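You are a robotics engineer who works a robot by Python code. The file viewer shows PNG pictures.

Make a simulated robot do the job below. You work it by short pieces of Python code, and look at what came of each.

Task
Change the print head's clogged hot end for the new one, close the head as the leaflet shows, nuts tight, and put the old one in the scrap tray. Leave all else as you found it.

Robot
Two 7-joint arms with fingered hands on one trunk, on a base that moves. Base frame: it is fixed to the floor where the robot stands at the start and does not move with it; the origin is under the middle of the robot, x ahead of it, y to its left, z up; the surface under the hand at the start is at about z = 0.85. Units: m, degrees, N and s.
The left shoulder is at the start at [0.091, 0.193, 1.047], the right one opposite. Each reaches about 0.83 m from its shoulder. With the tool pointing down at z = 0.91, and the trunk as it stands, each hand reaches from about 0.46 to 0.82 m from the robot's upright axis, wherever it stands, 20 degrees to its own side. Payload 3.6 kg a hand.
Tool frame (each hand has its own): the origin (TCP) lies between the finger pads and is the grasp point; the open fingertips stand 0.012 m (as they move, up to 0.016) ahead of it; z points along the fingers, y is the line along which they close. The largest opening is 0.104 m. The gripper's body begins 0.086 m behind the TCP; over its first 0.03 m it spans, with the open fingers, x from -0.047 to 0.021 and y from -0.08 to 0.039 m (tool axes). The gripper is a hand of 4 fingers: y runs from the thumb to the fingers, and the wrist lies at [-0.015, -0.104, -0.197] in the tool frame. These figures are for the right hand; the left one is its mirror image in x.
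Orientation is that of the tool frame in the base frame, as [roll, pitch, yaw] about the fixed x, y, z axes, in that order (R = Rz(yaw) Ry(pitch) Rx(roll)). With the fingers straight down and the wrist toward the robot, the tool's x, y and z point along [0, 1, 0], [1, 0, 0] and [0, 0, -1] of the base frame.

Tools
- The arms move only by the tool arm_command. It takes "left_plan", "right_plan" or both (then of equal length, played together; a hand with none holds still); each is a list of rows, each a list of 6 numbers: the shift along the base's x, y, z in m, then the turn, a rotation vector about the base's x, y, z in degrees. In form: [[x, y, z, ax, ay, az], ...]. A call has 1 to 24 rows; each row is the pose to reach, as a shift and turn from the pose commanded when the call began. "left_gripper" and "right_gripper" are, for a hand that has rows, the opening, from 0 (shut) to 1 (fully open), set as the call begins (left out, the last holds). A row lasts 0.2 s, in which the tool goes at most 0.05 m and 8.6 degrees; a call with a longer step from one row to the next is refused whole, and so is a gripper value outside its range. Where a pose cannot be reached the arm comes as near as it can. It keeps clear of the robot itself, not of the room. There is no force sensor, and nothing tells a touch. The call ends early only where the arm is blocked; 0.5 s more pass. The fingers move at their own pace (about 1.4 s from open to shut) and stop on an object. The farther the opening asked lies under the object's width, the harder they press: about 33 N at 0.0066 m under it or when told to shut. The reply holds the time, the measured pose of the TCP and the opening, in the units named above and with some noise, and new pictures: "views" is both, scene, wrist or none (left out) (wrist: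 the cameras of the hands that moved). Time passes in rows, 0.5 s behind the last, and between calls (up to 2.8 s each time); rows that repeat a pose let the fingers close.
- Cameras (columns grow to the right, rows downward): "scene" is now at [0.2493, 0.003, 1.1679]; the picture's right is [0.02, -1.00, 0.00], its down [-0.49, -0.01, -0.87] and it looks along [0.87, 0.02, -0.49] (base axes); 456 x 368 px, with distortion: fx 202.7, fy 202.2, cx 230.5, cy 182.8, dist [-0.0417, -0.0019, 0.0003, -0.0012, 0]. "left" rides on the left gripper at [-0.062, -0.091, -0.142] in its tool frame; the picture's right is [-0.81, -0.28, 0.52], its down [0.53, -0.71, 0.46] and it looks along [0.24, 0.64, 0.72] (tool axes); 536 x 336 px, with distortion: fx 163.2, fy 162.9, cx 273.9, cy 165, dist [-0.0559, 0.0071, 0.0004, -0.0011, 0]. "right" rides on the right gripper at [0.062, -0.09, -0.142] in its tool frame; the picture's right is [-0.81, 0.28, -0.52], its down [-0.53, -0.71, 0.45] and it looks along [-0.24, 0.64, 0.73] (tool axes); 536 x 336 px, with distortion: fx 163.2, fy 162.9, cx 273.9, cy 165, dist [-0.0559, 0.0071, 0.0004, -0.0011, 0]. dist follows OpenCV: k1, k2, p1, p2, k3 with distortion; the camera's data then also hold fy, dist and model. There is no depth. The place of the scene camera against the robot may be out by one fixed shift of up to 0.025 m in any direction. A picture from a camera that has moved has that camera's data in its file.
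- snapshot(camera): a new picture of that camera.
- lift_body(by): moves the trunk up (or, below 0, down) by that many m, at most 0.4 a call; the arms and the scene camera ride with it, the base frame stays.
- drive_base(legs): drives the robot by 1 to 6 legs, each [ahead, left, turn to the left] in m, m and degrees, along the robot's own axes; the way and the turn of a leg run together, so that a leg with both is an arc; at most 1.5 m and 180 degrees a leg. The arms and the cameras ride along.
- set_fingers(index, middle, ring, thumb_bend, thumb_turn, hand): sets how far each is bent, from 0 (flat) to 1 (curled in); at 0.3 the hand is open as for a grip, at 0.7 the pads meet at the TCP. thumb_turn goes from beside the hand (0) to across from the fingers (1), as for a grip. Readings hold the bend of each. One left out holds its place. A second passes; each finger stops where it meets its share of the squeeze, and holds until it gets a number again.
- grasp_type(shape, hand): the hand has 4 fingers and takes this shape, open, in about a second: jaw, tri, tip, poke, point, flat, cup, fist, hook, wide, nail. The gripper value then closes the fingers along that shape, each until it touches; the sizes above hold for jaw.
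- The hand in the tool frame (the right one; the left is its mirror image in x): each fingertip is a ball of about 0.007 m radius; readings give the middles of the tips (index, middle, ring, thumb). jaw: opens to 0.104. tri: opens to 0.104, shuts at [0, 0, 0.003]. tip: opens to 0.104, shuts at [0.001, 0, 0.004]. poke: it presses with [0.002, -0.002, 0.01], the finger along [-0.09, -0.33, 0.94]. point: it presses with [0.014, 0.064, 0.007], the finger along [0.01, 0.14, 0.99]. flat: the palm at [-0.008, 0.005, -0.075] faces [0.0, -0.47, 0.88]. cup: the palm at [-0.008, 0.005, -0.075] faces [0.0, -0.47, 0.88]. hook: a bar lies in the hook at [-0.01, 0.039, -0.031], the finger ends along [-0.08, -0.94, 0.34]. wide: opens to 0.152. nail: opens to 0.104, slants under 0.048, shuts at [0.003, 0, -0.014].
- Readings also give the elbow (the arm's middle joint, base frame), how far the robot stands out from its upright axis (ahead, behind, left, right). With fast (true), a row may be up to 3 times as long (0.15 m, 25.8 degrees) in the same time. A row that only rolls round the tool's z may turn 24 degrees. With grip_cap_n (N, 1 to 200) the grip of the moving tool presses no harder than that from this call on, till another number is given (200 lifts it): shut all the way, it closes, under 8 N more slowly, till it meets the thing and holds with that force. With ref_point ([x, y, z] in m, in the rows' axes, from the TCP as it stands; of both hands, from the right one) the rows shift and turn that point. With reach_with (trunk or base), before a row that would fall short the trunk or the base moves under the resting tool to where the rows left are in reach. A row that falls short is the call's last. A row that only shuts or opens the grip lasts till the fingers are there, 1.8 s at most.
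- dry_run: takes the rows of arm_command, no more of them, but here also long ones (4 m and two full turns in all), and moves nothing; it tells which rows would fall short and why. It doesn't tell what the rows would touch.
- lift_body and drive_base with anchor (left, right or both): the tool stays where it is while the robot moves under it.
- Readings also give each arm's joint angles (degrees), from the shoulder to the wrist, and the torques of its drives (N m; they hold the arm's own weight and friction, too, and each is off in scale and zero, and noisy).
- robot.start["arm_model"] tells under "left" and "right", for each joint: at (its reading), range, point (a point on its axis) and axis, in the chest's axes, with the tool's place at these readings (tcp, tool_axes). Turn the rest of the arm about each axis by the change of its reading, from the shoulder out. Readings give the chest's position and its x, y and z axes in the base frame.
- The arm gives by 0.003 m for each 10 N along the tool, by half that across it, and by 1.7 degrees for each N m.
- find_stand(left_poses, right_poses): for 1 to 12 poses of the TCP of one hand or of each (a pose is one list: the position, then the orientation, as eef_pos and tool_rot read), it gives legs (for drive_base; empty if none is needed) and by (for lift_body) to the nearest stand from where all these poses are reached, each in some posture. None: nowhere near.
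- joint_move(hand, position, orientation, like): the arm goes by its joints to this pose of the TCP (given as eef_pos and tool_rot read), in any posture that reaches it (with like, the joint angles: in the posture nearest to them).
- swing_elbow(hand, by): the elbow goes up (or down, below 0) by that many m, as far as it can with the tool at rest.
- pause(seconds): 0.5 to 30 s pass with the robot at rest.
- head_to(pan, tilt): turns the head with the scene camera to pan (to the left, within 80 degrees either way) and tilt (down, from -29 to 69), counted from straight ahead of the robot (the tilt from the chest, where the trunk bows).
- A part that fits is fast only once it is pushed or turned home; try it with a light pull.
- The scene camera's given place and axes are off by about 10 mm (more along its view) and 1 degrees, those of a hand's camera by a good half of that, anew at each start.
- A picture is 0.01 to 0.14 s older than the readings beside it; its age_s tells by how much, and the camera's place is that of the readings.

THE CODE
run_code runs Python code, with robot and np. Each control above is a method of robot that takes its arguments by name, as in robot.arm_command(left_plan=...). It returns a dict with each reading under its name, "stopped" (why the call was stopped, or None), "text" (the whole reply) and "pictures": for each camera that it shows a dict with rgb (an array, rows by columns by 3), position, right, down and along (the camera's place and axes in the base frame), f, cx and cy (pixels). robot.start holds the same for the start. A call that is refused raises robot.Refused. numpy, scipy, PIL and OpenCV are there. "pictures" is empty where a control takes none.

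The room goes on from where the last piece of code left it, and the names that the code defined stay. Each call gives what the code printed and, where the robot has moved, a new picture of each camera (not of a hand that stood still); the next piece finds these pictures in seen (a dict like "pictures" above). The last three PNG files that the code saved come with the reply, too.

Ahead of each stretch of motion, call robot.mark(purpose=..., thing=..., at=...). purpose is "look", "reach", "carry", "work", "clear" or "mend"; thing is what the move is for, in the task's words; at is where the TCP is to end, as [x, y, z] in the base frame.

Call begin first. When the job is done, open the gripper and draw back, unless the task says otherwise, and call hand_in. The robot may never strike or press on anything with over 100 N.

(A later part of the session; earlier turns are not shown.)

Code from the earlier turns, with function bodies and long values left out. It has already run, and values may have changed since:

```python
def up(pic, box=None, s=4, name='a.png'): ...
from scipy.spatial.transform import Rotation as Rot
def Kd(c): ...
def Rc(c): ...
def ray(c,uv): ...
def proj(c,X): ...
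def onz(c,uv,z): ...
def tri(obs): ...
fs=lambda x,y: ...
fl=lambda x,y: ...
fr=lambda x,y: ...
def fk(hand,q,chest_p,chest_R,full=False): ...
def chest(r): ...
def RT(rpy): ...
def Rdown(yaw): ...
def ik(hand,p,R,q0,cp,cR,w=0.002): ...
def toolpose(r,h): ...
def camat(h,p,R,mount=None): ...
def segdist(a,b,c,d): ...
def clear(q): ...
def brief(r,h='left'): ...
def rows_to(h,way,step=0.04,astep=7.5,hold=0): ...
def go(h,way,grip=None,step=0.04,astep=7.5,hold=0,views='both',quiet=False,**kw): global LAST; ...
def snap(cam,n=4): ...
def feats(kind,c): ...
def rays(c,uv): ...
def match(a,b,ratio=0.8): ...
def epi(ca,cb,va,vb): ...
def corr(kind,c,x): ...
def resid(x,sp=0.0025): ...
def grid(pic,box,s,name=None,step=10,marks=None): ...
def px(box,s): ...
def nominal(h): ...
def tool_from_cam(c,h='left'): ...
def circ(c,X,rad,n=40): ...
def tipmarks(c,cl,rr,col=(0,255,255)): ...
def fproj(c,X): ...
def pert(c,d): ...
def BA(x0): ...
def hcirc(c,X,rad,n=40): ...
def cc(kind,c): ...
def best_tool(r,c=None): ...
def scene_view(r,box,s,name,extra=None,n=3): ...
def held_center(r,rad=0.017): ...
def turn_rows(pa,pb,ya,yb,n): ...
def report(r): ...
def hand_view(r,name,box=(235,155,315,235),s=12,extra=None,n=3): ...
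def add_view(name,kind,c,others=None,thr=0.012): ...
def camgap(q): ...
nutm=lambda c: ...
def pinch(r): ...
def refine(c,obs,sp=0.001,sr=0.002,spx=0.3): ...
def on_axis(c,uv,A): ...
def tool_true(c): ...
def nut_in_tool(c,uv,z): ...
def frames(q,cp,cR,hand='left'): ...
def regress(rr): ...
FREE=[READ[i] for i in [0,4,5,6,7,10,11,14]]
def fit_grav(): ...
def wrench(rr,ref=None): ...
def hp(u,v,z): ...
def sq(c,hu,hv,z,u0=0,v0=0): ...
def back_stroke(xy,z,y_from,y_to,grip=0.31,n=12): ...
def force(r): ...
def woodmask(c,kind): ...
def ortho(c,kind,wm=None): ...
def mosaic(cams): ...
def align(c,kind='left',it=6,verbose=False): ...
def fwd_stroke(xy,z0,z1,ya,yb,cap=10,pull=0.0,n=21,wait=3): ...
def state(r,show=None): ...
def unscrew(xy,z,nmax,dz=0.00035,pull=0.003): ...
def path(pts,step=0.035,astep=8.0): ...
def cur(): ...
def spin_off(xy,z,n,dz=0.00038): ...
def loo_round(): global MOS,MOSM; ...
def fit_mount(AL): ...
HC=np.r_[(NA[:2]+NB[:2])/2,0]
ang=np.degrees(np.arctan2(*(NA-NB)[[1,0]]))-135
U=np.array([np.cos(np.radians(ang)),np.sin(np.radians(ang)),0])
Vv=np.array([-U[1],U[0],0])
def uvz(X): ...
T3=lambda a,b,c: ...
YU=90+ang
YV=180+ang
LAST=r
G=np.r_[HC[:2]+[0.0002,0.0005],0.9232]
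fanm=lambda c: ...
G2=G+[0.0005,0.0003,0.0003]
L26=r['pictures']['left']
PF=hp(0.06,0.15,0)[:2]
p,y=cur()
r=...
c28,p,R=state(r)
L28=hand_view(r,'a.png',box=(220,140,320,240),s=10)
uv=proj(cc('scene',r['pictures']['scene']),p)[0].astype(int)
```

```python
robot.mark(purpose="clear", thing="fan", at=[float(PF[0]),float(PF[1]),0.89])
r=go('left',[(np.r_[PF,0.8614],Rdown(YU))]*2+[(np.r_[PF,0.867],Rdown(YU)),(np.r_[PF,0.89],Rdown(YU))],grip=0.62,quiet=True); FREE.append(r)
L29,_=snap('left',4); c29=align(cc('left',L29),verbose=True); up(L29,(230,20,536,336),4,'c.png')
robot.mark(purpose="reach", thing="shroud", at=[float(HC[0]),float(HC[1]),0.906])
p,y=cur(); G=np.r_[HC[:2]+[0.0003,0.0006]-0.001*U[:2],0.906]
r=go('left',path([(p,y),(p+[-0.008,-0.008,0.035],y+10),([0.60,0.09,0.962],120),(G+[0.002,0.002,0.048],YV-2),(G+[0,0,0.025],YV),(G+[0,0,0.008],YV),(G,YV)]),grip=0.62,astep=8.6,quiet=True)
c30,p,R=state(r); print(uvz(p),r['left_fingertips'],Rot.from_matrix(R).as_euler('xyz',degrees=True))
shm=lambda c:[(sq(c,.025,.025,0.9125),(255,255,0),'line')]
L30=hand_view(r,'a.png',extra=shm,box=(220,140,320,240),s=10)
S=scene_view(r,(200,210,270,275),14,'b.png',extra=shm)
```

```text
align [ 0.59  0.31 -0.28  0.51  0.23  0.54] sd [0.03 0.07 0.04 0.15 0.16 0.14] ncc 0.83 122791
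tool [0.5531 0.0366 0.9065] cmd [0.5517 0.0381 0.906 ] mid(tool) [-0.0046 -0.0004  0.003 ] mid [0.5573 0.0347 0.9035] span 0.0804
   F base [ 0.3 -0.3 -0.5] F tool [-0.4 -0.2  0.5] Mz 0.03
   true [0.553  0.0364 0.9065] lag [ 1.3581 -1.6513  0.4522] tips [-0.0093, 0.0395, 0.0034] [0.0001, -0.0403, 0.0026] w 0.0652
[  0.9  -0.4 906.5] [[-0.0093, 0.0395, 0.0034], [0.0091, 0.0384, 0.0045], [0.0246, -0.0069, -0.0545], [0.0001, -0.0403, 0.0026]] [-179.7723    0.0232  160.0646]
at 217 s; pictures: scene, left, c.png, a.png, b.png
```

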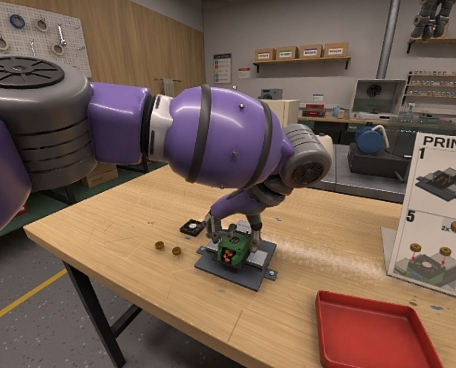

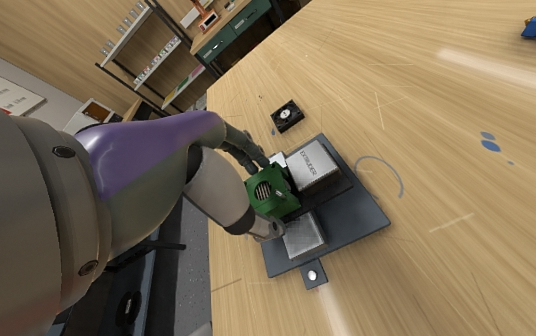

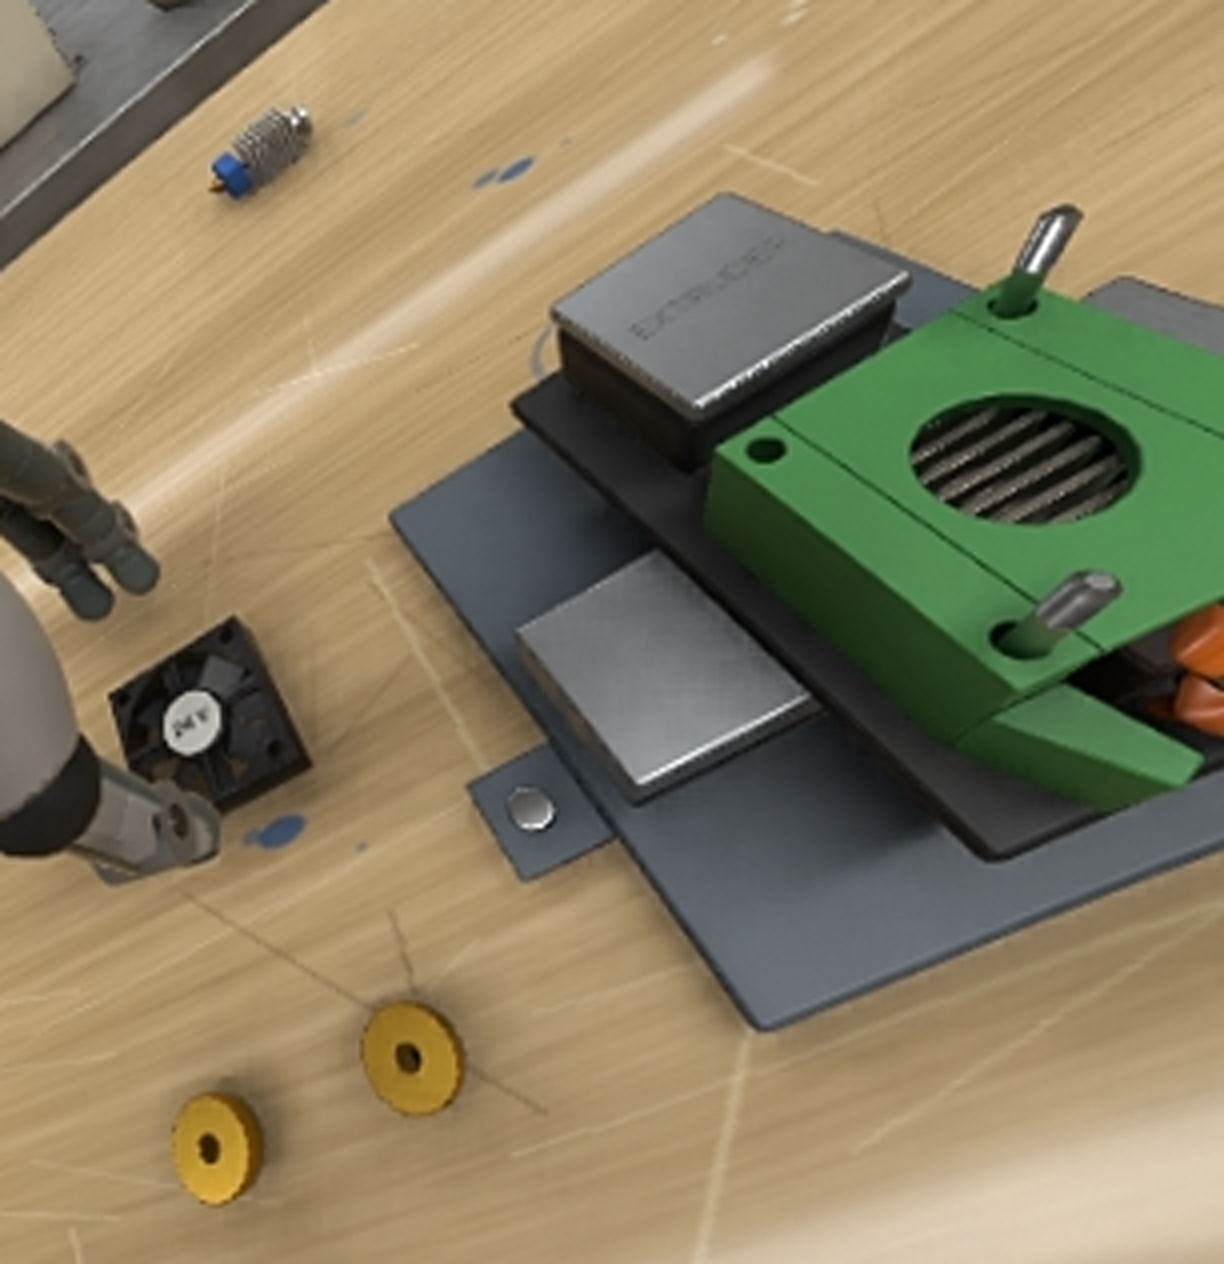

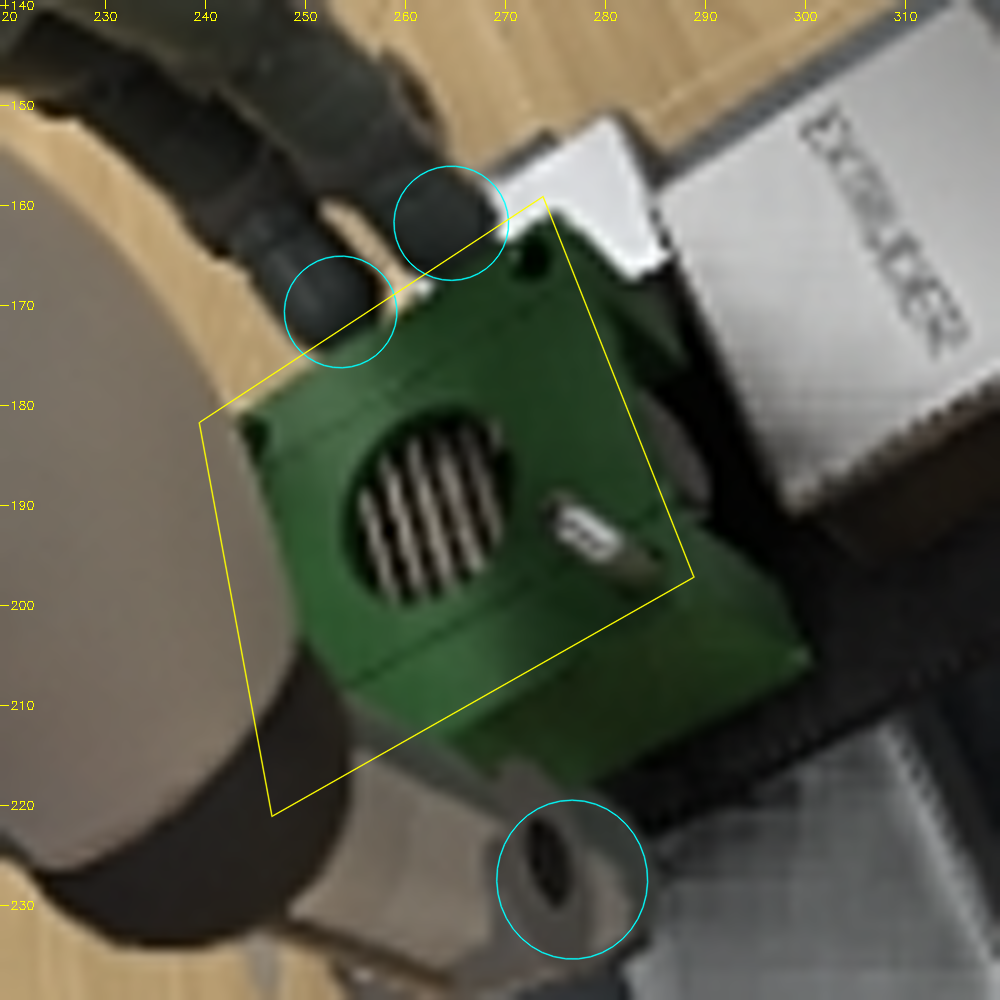

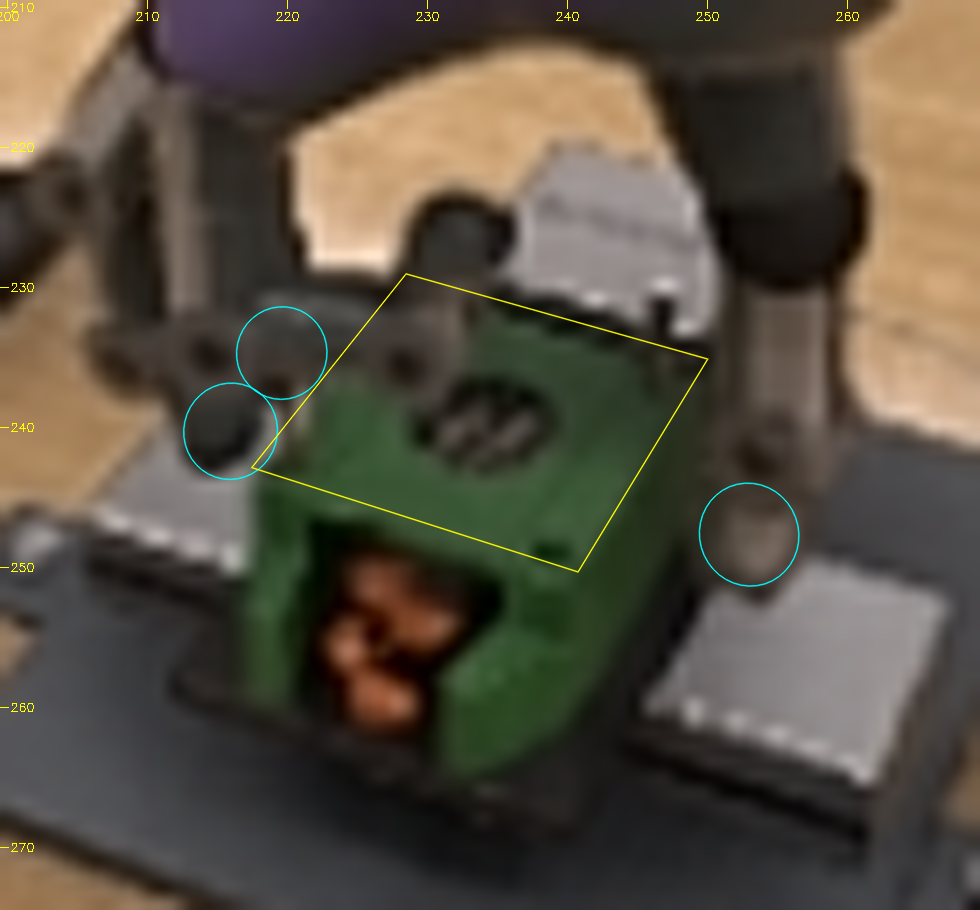

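```python
FREE.append(r); TH,res=fit_grav()
robot.mark(purpose="work", thing="shroud", at=[float(G[0]),float(G[1]),0.962])
GS=G+[0,0.0005,0]
r=go('left',[(GS,Rdown(YV))],grip=0.0,hold=4,grip_cap_n=12,quiet=True); c31,p,R=state(r); print(uvz(p),r['left_fingertips']); L31=r['pictures']['left']; rS0=r
if r['left_grip_width']>0.04:
    r=go('left',[(GS+[0,0,0.012],Rdown(YV),0.003),(GS+[0,0,0.056],Rdown(YV),0.0055)],quiet=True); c32,p,R=state(r); print(uvz(p),r['left_fingertips'])
L32=hand_view(r,'a.png',box=(220,140,340,260),s=9)
S=scene_view(r,(200,190,270,275),12,'b.png')
grid(L31,(220,140,340,260),9,'c.png')
```

```text
tool [0.5534 0.0378 0.9061] cmd [0.5517 0.0386 0.906 ] mid(tool) [-0.0042 -0.0016  0.0039] mid [0.5568 0.0349 0.9022] span 0.0603
   F base [ 0.5  0.5 -0.6] F tool [-0.3  0.6  0.6] Mz 0.0
   true [0.5529 0.0375 0.9063] lag [ 1.283  -1.1161  0.2651] tips [-0.0081, 0.0283, 0.0043] [-0.0004, -0.0315, 0.0035] w 0.0445
[  0.5   0.5 906.3] [[-0.0081, 0.0283, 0.0043], [0.0089, 0.029, 0.0028], [0.0255, -0.0062, -0.0638], [-0.0004, -0.0315, 0.0035]]
tool [0.5535 0.038  0.9632] cmd [0.5517 0.0386 0.962 ] mid(tool) [-0.0042 -0.0016  0.0039] mid [0.557  0.0351 0.9594] span 0.0603
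   F base [ 0.5 -0.4 -0.6] F tool [-0.6 -0.2  0.6] Mz 0.0
   true [0.5537 0.0381 0.9626] lag [ 2.0022 -0.5023  0.6079] tips [-0.0081, 0.0283, 0.0043] [-0.0004, -0.0315, 0.0035] w 0.0444
[  1.    1.4 962.6] [[-0.0081, 0.0283, 0.0043], [0.0089, 0.029, 0.0028], [0.0252, -0.0043, -0.065], [-0.0004, -0.0315, 0.0035]]
at 222 s; pictures: scene, left, a.png, b.png, c.png
```

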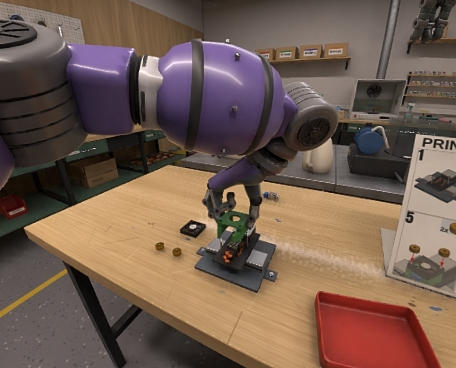

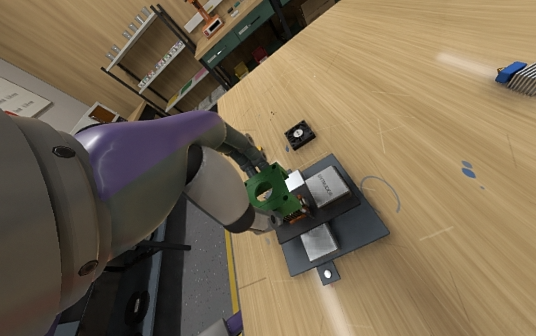

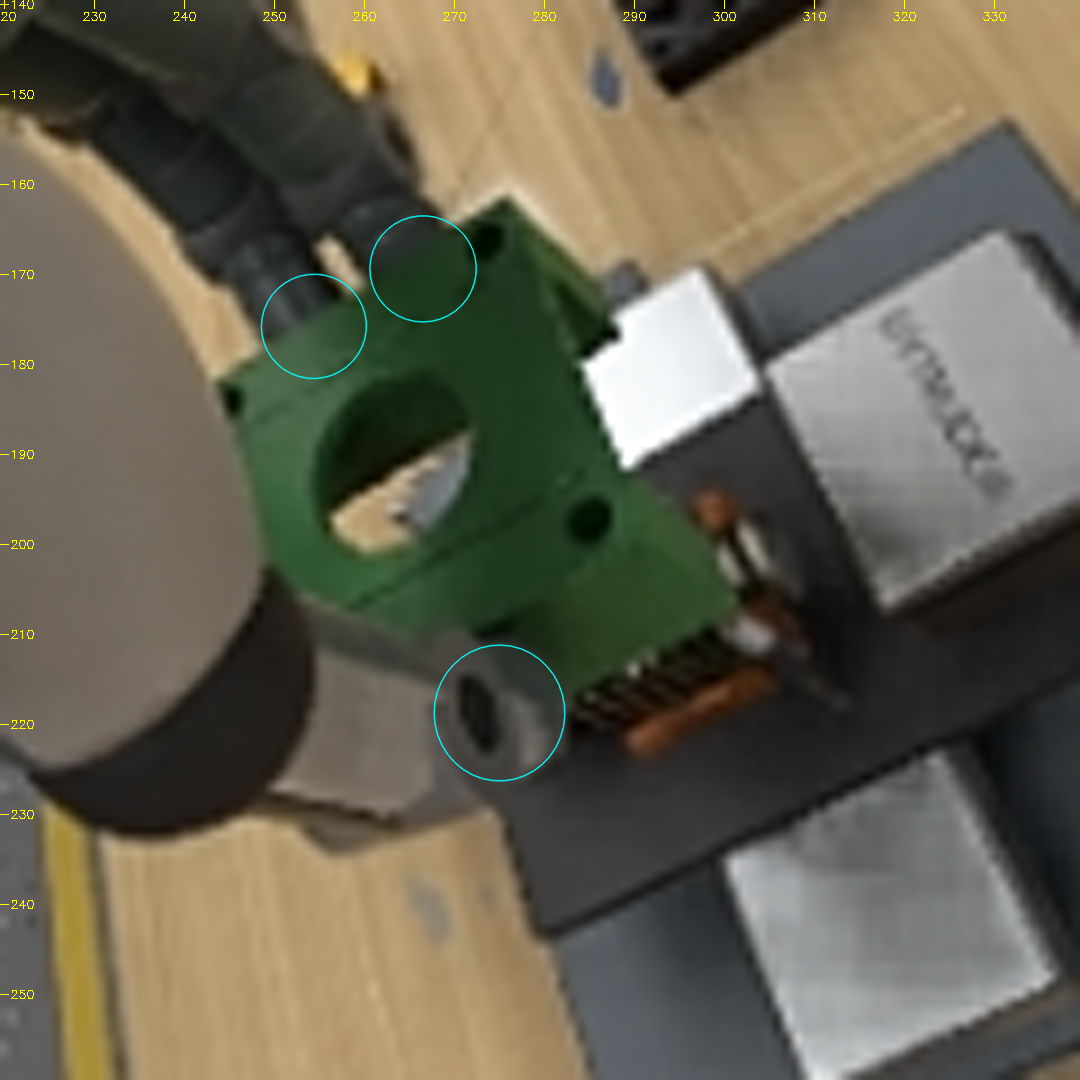

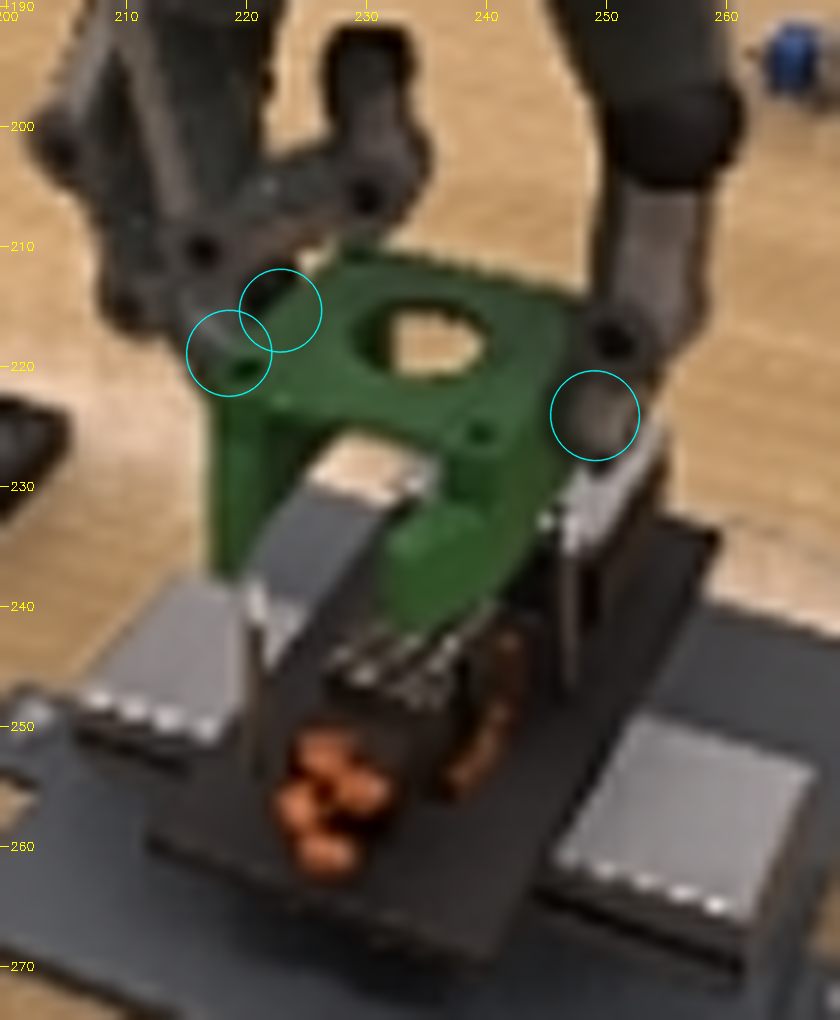

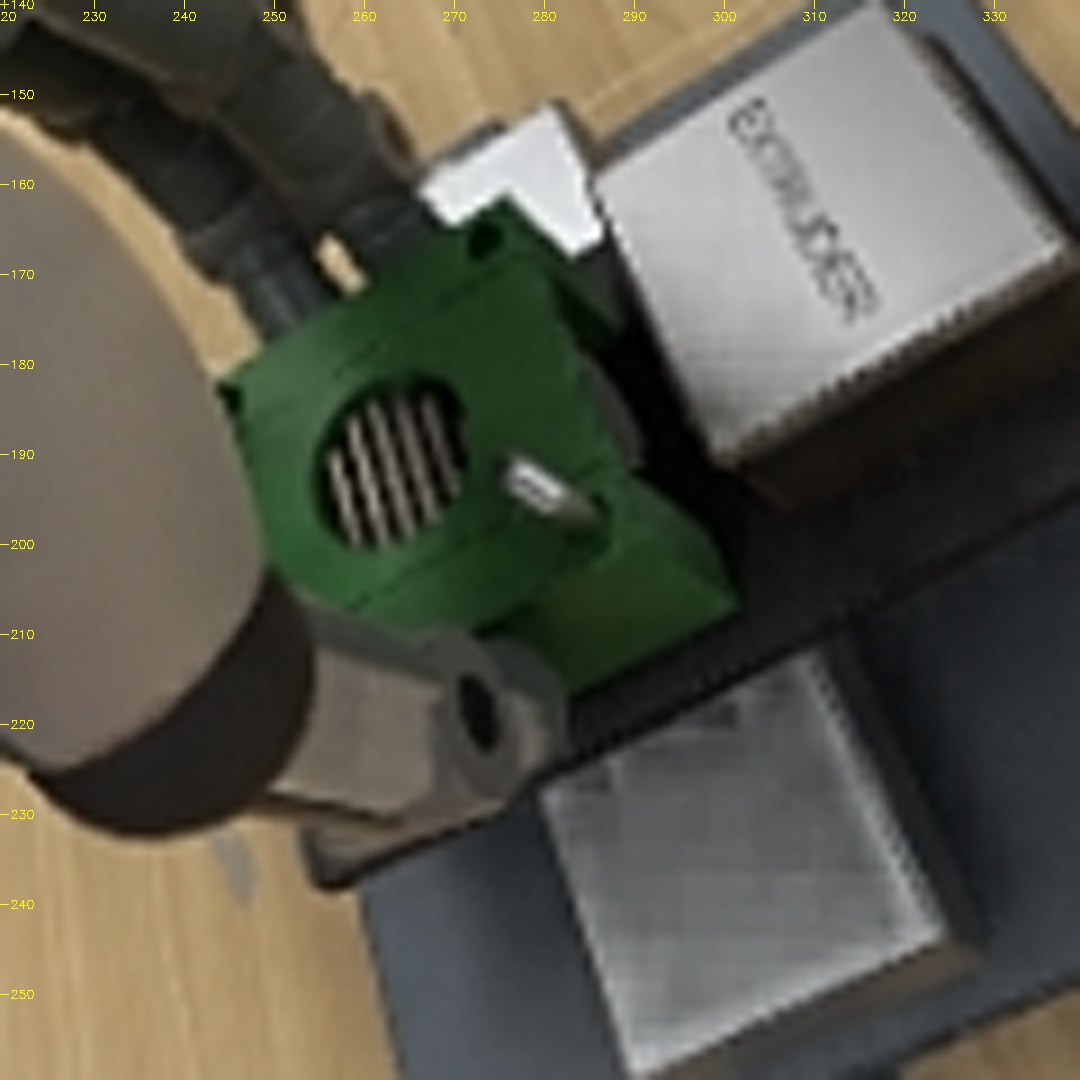

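```python
FREE.append(r); TH,res=fit_grav(); rS1=r
PS=hp(0.03,0.26,0)[:2]; print(PS)
robot.mark(purpose="carry", thing="shroud", at=[float(PS[0]),float(PS[1]),0.875])
p,y=cur()
r=go('left',path([(p,y),(p+[0.03,0.06,0.003],y),(np.r_[PS-[0.015,0.03],0.935],y),(np.r_[PS,0.90],y),(np.r_[PS,0.885],y),(np.r_[PS,0.878],y),(np.r_[PS,0.8742],y)]),astep=8.6,quiet=True)
c33,p,R=state(r); print(uvz(p),r['left_fingertips'],r['left_joint angles'])
L33=hand_view(r,'a.png',box=(220,140,340,260),s=9)
S33,_=snap('scene',6); grid(S33,(200,215,270,285),14,'b.png')
```

```text
[0.6699 0.271 ]
tool [0.6715 0.2713 0.8727] cmd [0.6699 0.271  0.8742] mid(tool) [-0.0047 -0.0018  0.0033] mid [0.6753 0.268  0.8694] span 0.0607
   F base [-0.2  0.2 -0.8] F tool [0.3 0.2 0.8] Mz -0.02
   true [0.6716 0.2715 0.8724] lag [ 1.726   0.5532 -1.8378] tips [-0.0089, 0.0283, 0.0042] [-0.0006, -0.0318, 0.0025] w 0.0444
[ 31.4 261.1 872.4] [[-0.0089, 0.0283, 0.0042], [0.008, 0.0277, 0.0026], [0.0252, -0.0043, -0.065], [-0.0006, -0.0318, 0.0025]] [140.2, 26.7, -119.9, 66.3, 76.7, -86.3, 108.9]
at 224 s; pictures: scene, left, a.png, b.png
```

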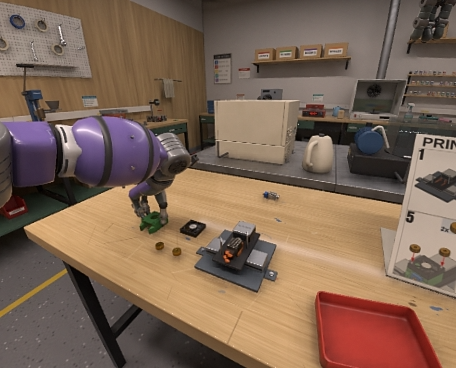

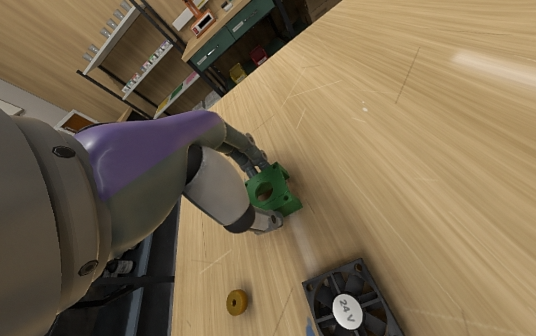

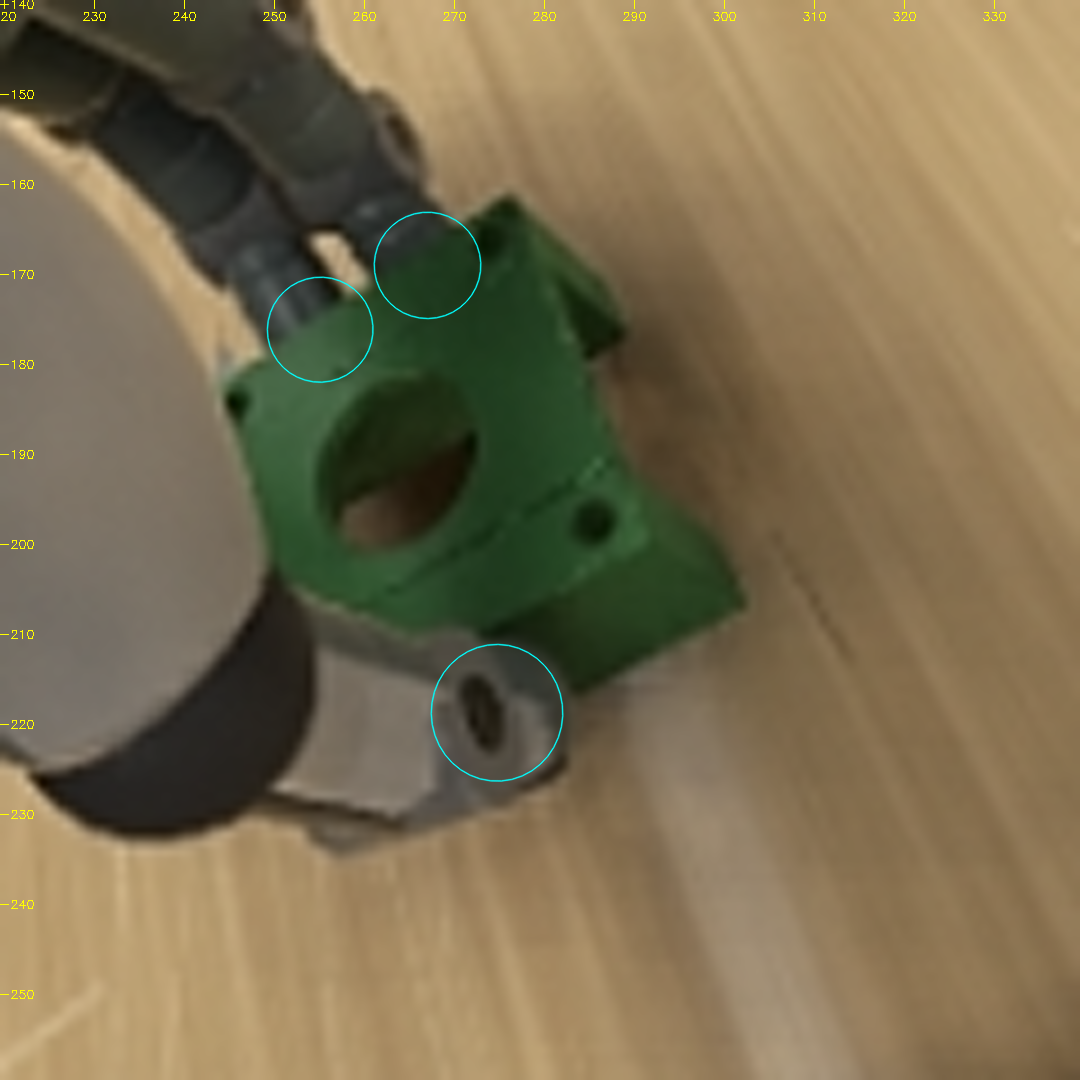

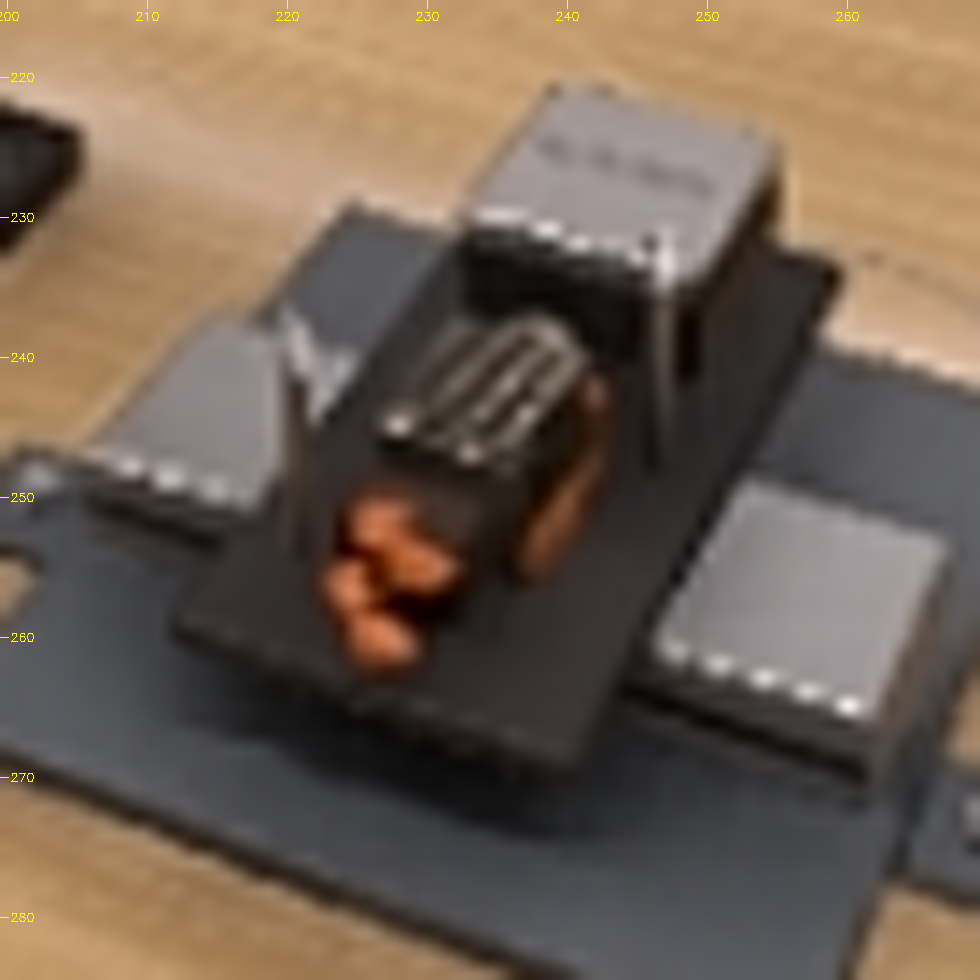

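```python
def onplane(c,uv,n,X0):
    o,v=ray(c,uv); return o+v*((np.array(X0)-o)@n)/(v@n)
h29=px((230,20),4); h28=px((330,60),4); h9=px((220,140),9)
c28=align(cc('left',L28))
for n,a,b in [('wall bottom back',(706,525),(318,281)),('wall bottom front',(957,748),(636,515)),('top BL',(717,447),(334,160)),('top FL',(1014,697),(752,422)),('hole BL',(765,450),(395,160)),('carr FL',(990,852),(697,655)),('carr BL',(514,402),(96,160))]:
    X,e=tri([(c29,h29(*a)),(c28,h28(*b))]); print(n,uvz(X),e,uvz(onplane(c29,h29(*a),Vv,hp(0,0.0255,0))))
print('BR bottom seated',uvz(onplane(c31,h9(740,606),Vv,hp(0,-0.025,0))),uvz(onplane(c31,h9(740,606),U,hp(0.025,0,0))))
print('stud A tip',uvz(onz(c29,h29(1097,582),0.9273)),'stud B tip',uvz(onz(c29,h29(1066,211),0.9273)))
print(uvz(onz(c33,h9(594,522),0.8724+0.0062)),uvz(onz(c33,h9(746,604),0.8504)))
```

```text
wall bottom back [ 28.8  20.6 876.8] [0.0001, 0.0001] [ 24.   25.5 888. ]
wall bottom front [-25.2  25.2 886.9] [0.0004, 0.0004] [-25.7  25.5 887.9]
top BL [ 24.6  25.3 912.1] [0.0, 0.0] [ 24.4  25.5 912.5]
top FL [-25.1  29.5 916.6] [0.0002, 0.0002] [-24.7  25.5 908.9]
hole BL [ 20.3  20.4 910.9] [0.0, 0.0] [ 16.1  25.5 919.8]
carr FL [-38.9  30.2 880.8] [0.0003, 0.0003] [-39.1  25.5 868.6]
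carr BL [ 80.6  30.3 881.5] [0.0001, 0.0001] [ 90.2  25.5 869.4]
BR bottom seated [ 25.1 -25.  883.4] [ 25.  -24.9 883.1]
stud A tip [-20.1  20.3 927.3] stud B tip [ 20.  -20.  927.3]
[ 52.8 238.5 878.6] [ 56.9 235.  850.4]
at 224 s; pictures: none, as the robot has not moved
```

```python
print([uvz(onz(c31,h9(*uv),0.9122)) for uv in [(589,520),(484,240),(230,397),(505,197)]])
for z in [0.882,0.884,0.886,0.888]: print(uvz(onz(c31,h9(740,606),z)))
r33=LAST
r=go('left',[(np.r_[PS,0.8712],Rdown(YV),0.0015)],quiet=True); c34,p,R=state(r); print(uvz(p),wrench(r,r33))
grid(r['pictures']['left'],(220,140,340,260),9,'a.png')
```

```text
[array([ 21.4, -21.4, 912.2]), array([ 21.4,  18.3, 912.2]), array([-17.9,  19.2, 912.2]), array([ 25.9,  22.3, 912.2])]
[ 24.7 -24.4 882. ]
[ 25.2 -25.2 884. ]
[ 25.7 -26.1 886. ]
[ 26.2 -27.  888. ]
tool [0.6713 0.2706 0.8726] cmd [0.6699 0.271  0.8712] mid(tool) [-0.0047 -0.0018  0.0033] mid [0.6751 0.2673 0.8692] span 0.0607
   F base [-0.8 -0.2  2.7] F tool [ 0.7 -0.4 -2.7] Mz -0.05
   true [0.6716 0.2712 0.8713] lag [1.7253 0.2408 0.1378] tips [-0.0089, 0.0283, 0.0042] [-0.0006, -0.0318, 0.0025] w 0.0444
[ 31.5 260.8 871.3] [-0.633  -0.3905  3.4768  0.0101 -0.007  -0.0279]
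at 225 s; pictures: scene, a.png
```

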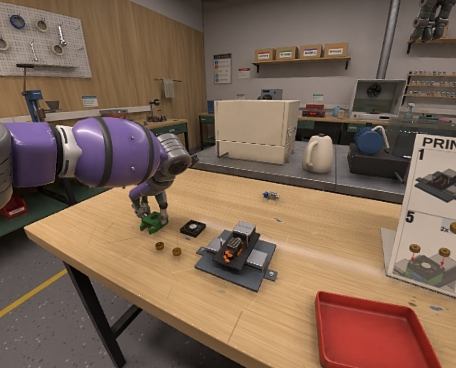

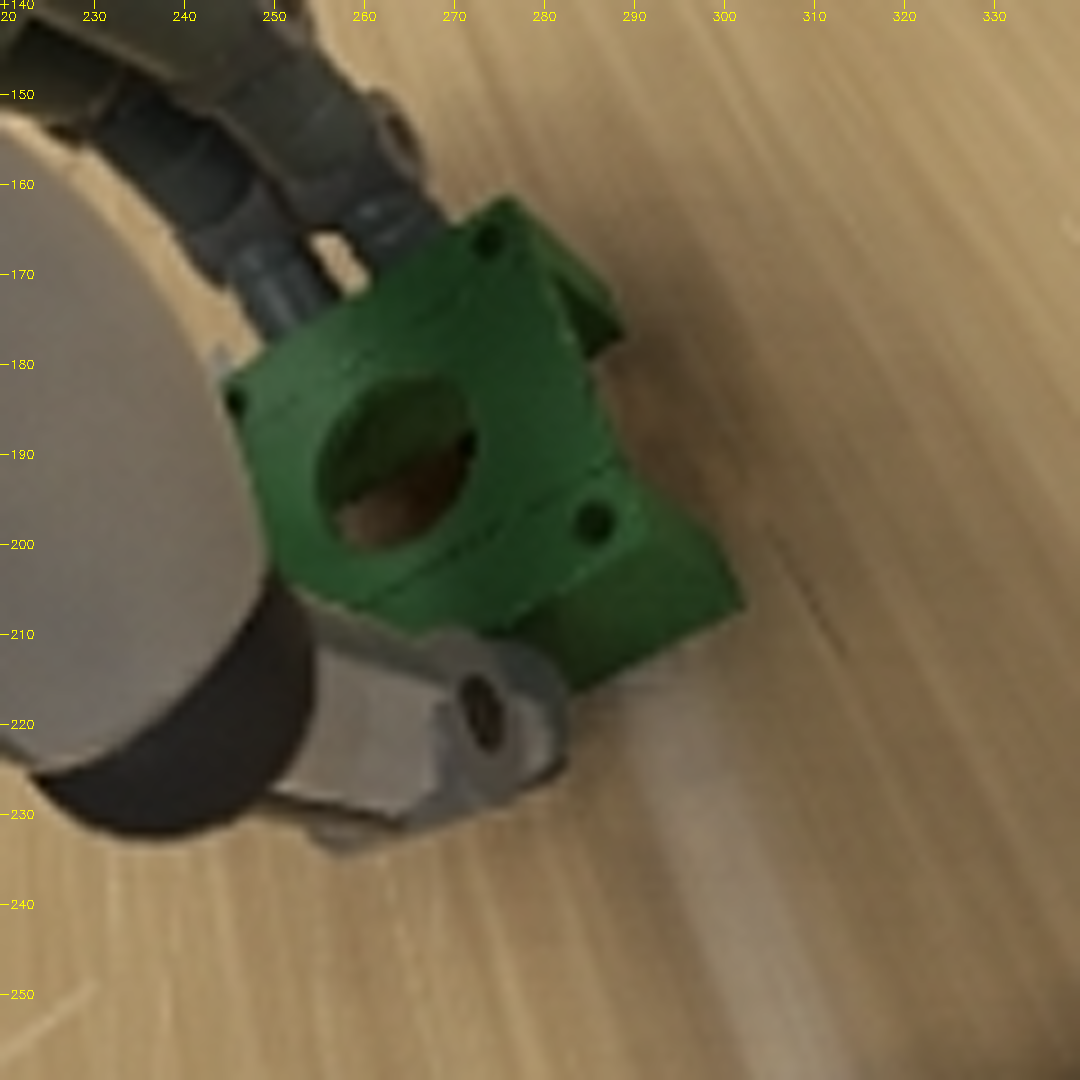

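```python
r34=LAST
r=go('left',[(np.r_[PS,0.8682],Rdown(YV),0.0015)],quiet=True); c35,p,R=state(r); print(uvz(p),wrench(r,r34)); pS_set=p
robot.mark(purpose="clear", thing="shroud", at=[float(PS[0]),float(PS[1]),0.91])
r=go('left',[(np.r_[PS,0.8692],Rdown(YV))]*2+[(np.r_[PS,0.878],Rdown(YV)),(np.r_[PS,0.905],Rdown(YV))],grip=0.62,quiet=True); FREE.append(r)
L36,_=snap('left',3); c36=align(cc('left',L36),verbose=True); grid(L36,(240,150,340,250),9,'a.png')
robot.mark(purpose="reach", thing="old hot end", at=[float(HC[0]),float(HC[1]),0.905])
p,y=cur()
r=go('left',path([(p,y),(p+[-0.02,-0.03,0.015],y-10),([0.605,0.15,0.93],135)]),astep=8.6,quiet=True); FREE.append(r)
L37,_=snap('left',4); c37=align(cc('left',L37),verbose=True)
uv=proj(c37,hp(0,0,0.9))[0].astype(int); print(uv)
g=(255*(L37['rgb']/255.)**0.7).astype(np.uint8)
grid(g,(uv[0]-60,max(uv[1]-70,0),min(uv[0]+60,536),min(uv[1]+70,336)),9,'b.png')
```

```text
tool [0.6714 0.2706 0.8721] cmd [0.6699 0.271  0.8682] mid(tool) [-0.0047 -0.0018  0.0033] mid [0.6752 0.2674 0.8688] span 0.0607
   F base [-1.5 -0.3  8. ] F tool [ 1.3 -0.8 -8. ] Mz -0.02
   true [0.6717 0.2712 0.8709] lag [1.7799 0.2303 2.7227] tips [-0.0089, 0.0283, 0.0042] [-0.0006, -0.0318, 0.0025] w 0.0445
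[ 31.6 260.8 870.9] [-0.7009 -0.1111  5.3334 -0.0074  0.0145  0.0208]
align [ 0.27  2.    0.56 -1.27  0.68  0.41] sd [0.07 0.11 0.05 0.41 0.21 0.18] ncc 0.9 79478
align [ 0.08  0.2  -0.56 -0.97  1.91  0.33] sd [0.04 0.08 0.05 0.2  0.16 0.15] ncc 0.86 124148
[371 308]
at 228 s; pictures: scene, left, a.png, b.png
```

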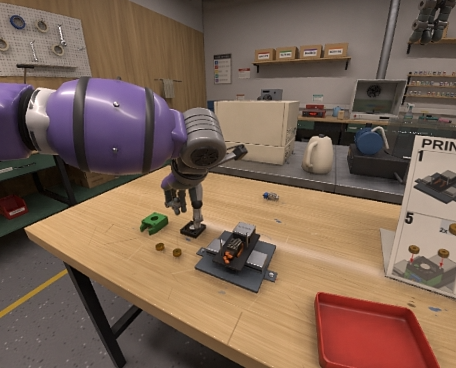

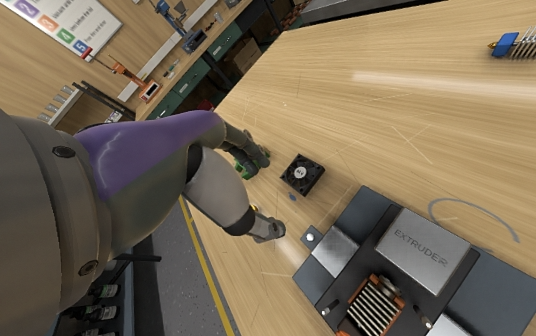

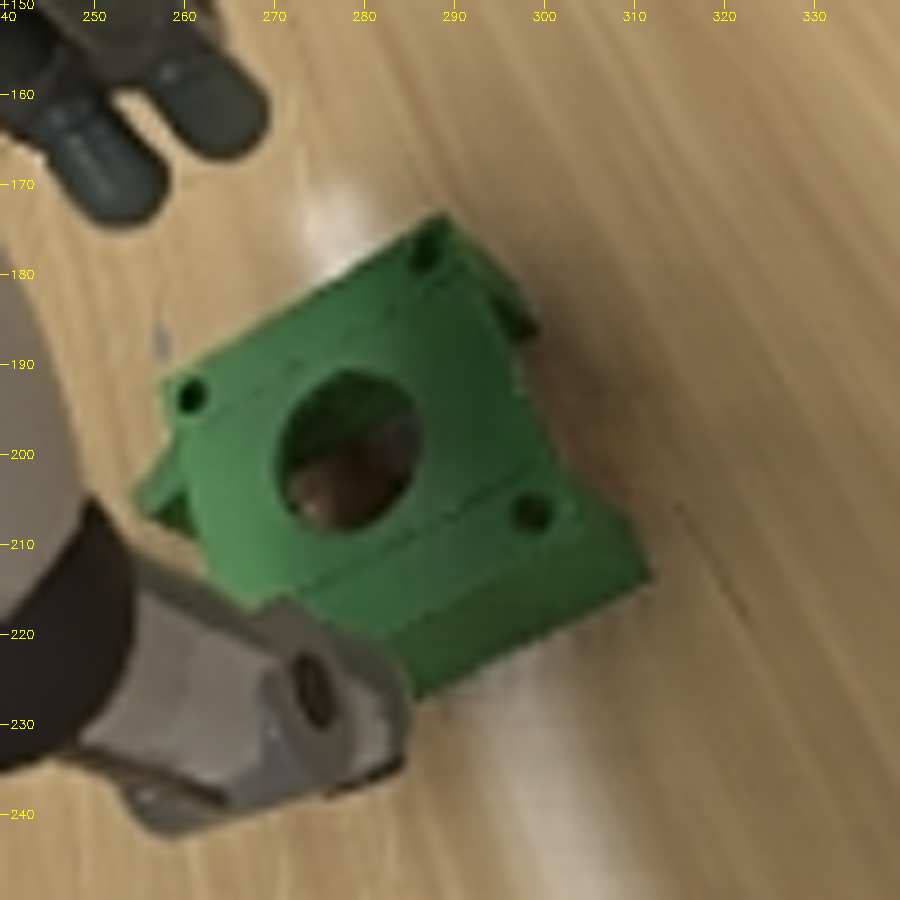

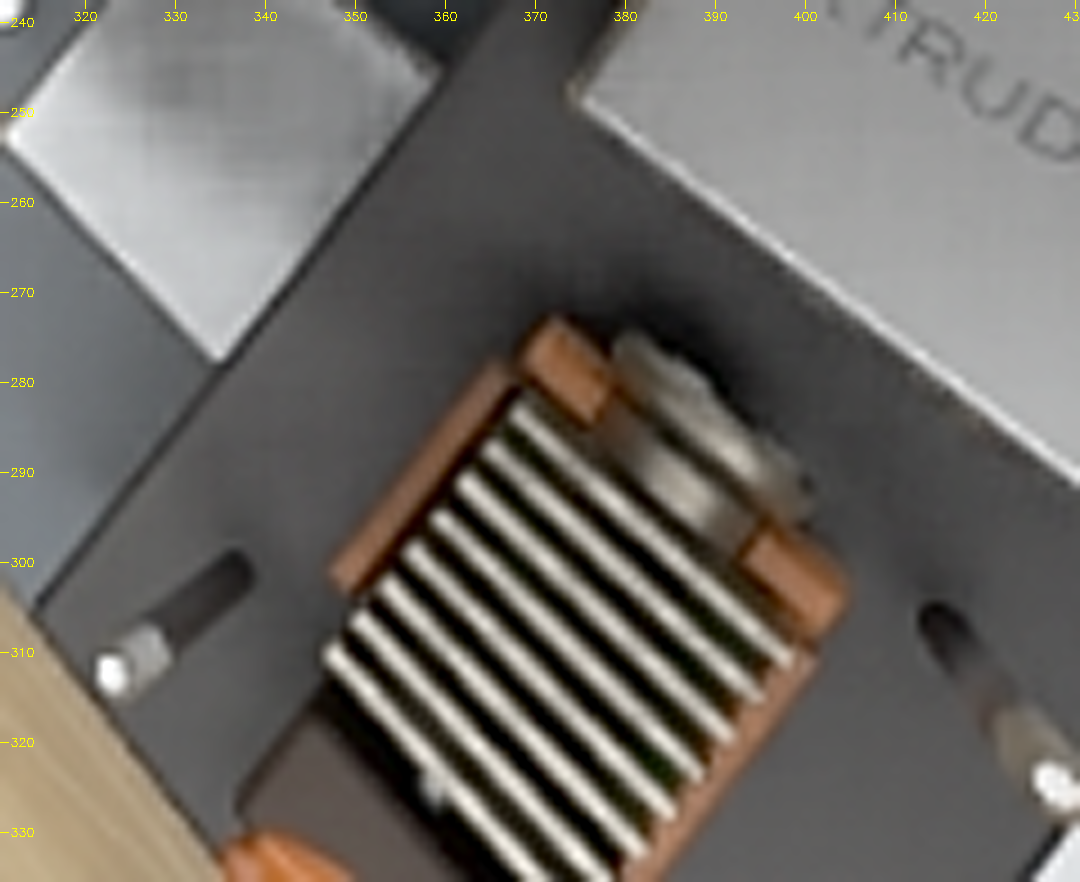

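```python
h37=px((311,238),9); c32=align(cc('left',L32)); hs=px((200,215),14)
cS33=align(cc('scene',S33),'scene',verbose=True)
print('studs',uvz(onz(c37,h37(111,675),0.9273)),uvz(onz(c37,h37(1052,781),0.9273)))
print('stud feet',uvz(onz(c37,h37(235,568),0.886)),uvz(onz(c37,h37(938,622),0.886)))
for n,uv in [('fin8 L',(511,404)),('fin8 R',(797,668)),('fin1 L',(326,647))]:
    print(n,[uvz(onz(c37,h37(*uv),z)) for z in (0.904,0.908)])
for n,uv in [('railL back',(503,367)),('railL front',(340,583)),('railR back',(806,655)),('forkL out back',(558,314)),('forkL out front',(518,364)),('forkL in front',(592,427)),('forkL in back',(622,379)),('forkR in front',(742,562)),('forkR out front',(815,640)),('forkR out back',(852,586)),('flange L',(622,342)),('flange R',(810,503)),('block L back',(313,700)),('block L front',(236,802))]:
    print(n,[uvz(onz(c37,h37(*uv),z)) for z in (0.892,0.900)])
def box(c,u0,u1,v0,v1,z0,z1,col):
    m=[]
    for z in (z0,z1): m.append((proj(c,[hp(u,v,z) for u,v in [(u0,v0),(u1,v0),(u1,v1),(u0,v1),(u0,v0)]]),col,'line'))
    return m
def model(c): return box(c,-0.008,0.0175,-0.011,0.011,0.908,0.908,(0,255,255))+box(c,-0.005,0.016,-0.014,-0.0115,0.894,0.894,(255,0,255))+box(c,0.018,0.023,-0.011,0.011,0.900,0.900,(0,255,0))
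gam=lambda P_,g=0.6:(255*(P_['rgb']/255.)**g).astype(np.uint8)
grid(gam(S33),(212,228,256,268),22,'a.png',marks=model(cS33))
grid(gam(L32),(278,185,322,230),22,'b.png',marks=model(c32))
grid(gam(L29),(450,105,536,215),10,'c.png',marks=model(c29))
```

```text
align [-0.98 -2.29  2.55 -2.1   1.23  6.86] sd [0.13 0.18 0.28 0.3  0.58 0.3 ] ncc 0.5 63843
studs [-20.3  20.1 927.3] [ 20.1 -19.9 927.3]
stud feet [-19.6  20.2 886. ] [ 20.4 -19.4 886. ]
fin8 L [array([ 12.1,  11.2, 904. ]), array([ 12.6,  11.2, 908. ])]
fin8 R [array([ 12. , -11.8, 904. ]), array([ 12.5, -11.2, 908. ])]
fin1 L [array([-13.2,  11.1, 904. ]), array([-12.1,  11.1, 908. ])]
railL back [array([ 12.7,  13.3, 892. ]), array([ 13.5,  13.2, 900. ])]
railL front [array([-11.6,  13.1, 892. ]), array([ -9.6,  13. , 900. ])]
railR back [array([ 11.9, -13.5, 892. ]), array([ 12.8, -12.4, 900. ])]
forkL out back [array([ 19.5,  12.4, 892. ]), array([ 20.1,  12.4, 900. ])]
forkL out front [array([ 13.8,  12.5, 892. ]), array([ 14.6,  12.5, 900. ])]
forkL in front [array([ 14. ,   5.7, 892. ]), array([ 14.8,   6. , 900. ])]
forkL in back [array([ 18.9,   6.1, 892. ]), array([ 19.5,   6.3, 900. ])]
forkR in front [array([ 14. ,  -7.2, 892. ]), array([ 14.8,  -6.4, 900. ])]
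forkR out front [array([ 13.2, -13.4, 892. ]), array([ 14.1, -12.3, 900. ])]
forkR out back [array([ 18.4, -13.3, 892. ]), array([ 19. , -12.2, 900. ])]
flange L [array([ 21.4,   7.6, 892. ]), array([ 21.8,   7.8, 900. ])]
flange R [array([ 21.3,  -8.4, 892. ]), array([ 21.8,  -7.5, 900. ])]
block L back [array([-20.5,   9.5, 892. ]), array([-18.1,   9.6, 900. ])]
block L front [array([-31.7,   9.3, 892. ]), array([-28.8,   9.4, 900. ])]
at 228 s; pictures: a.png, b.png, c.png
```

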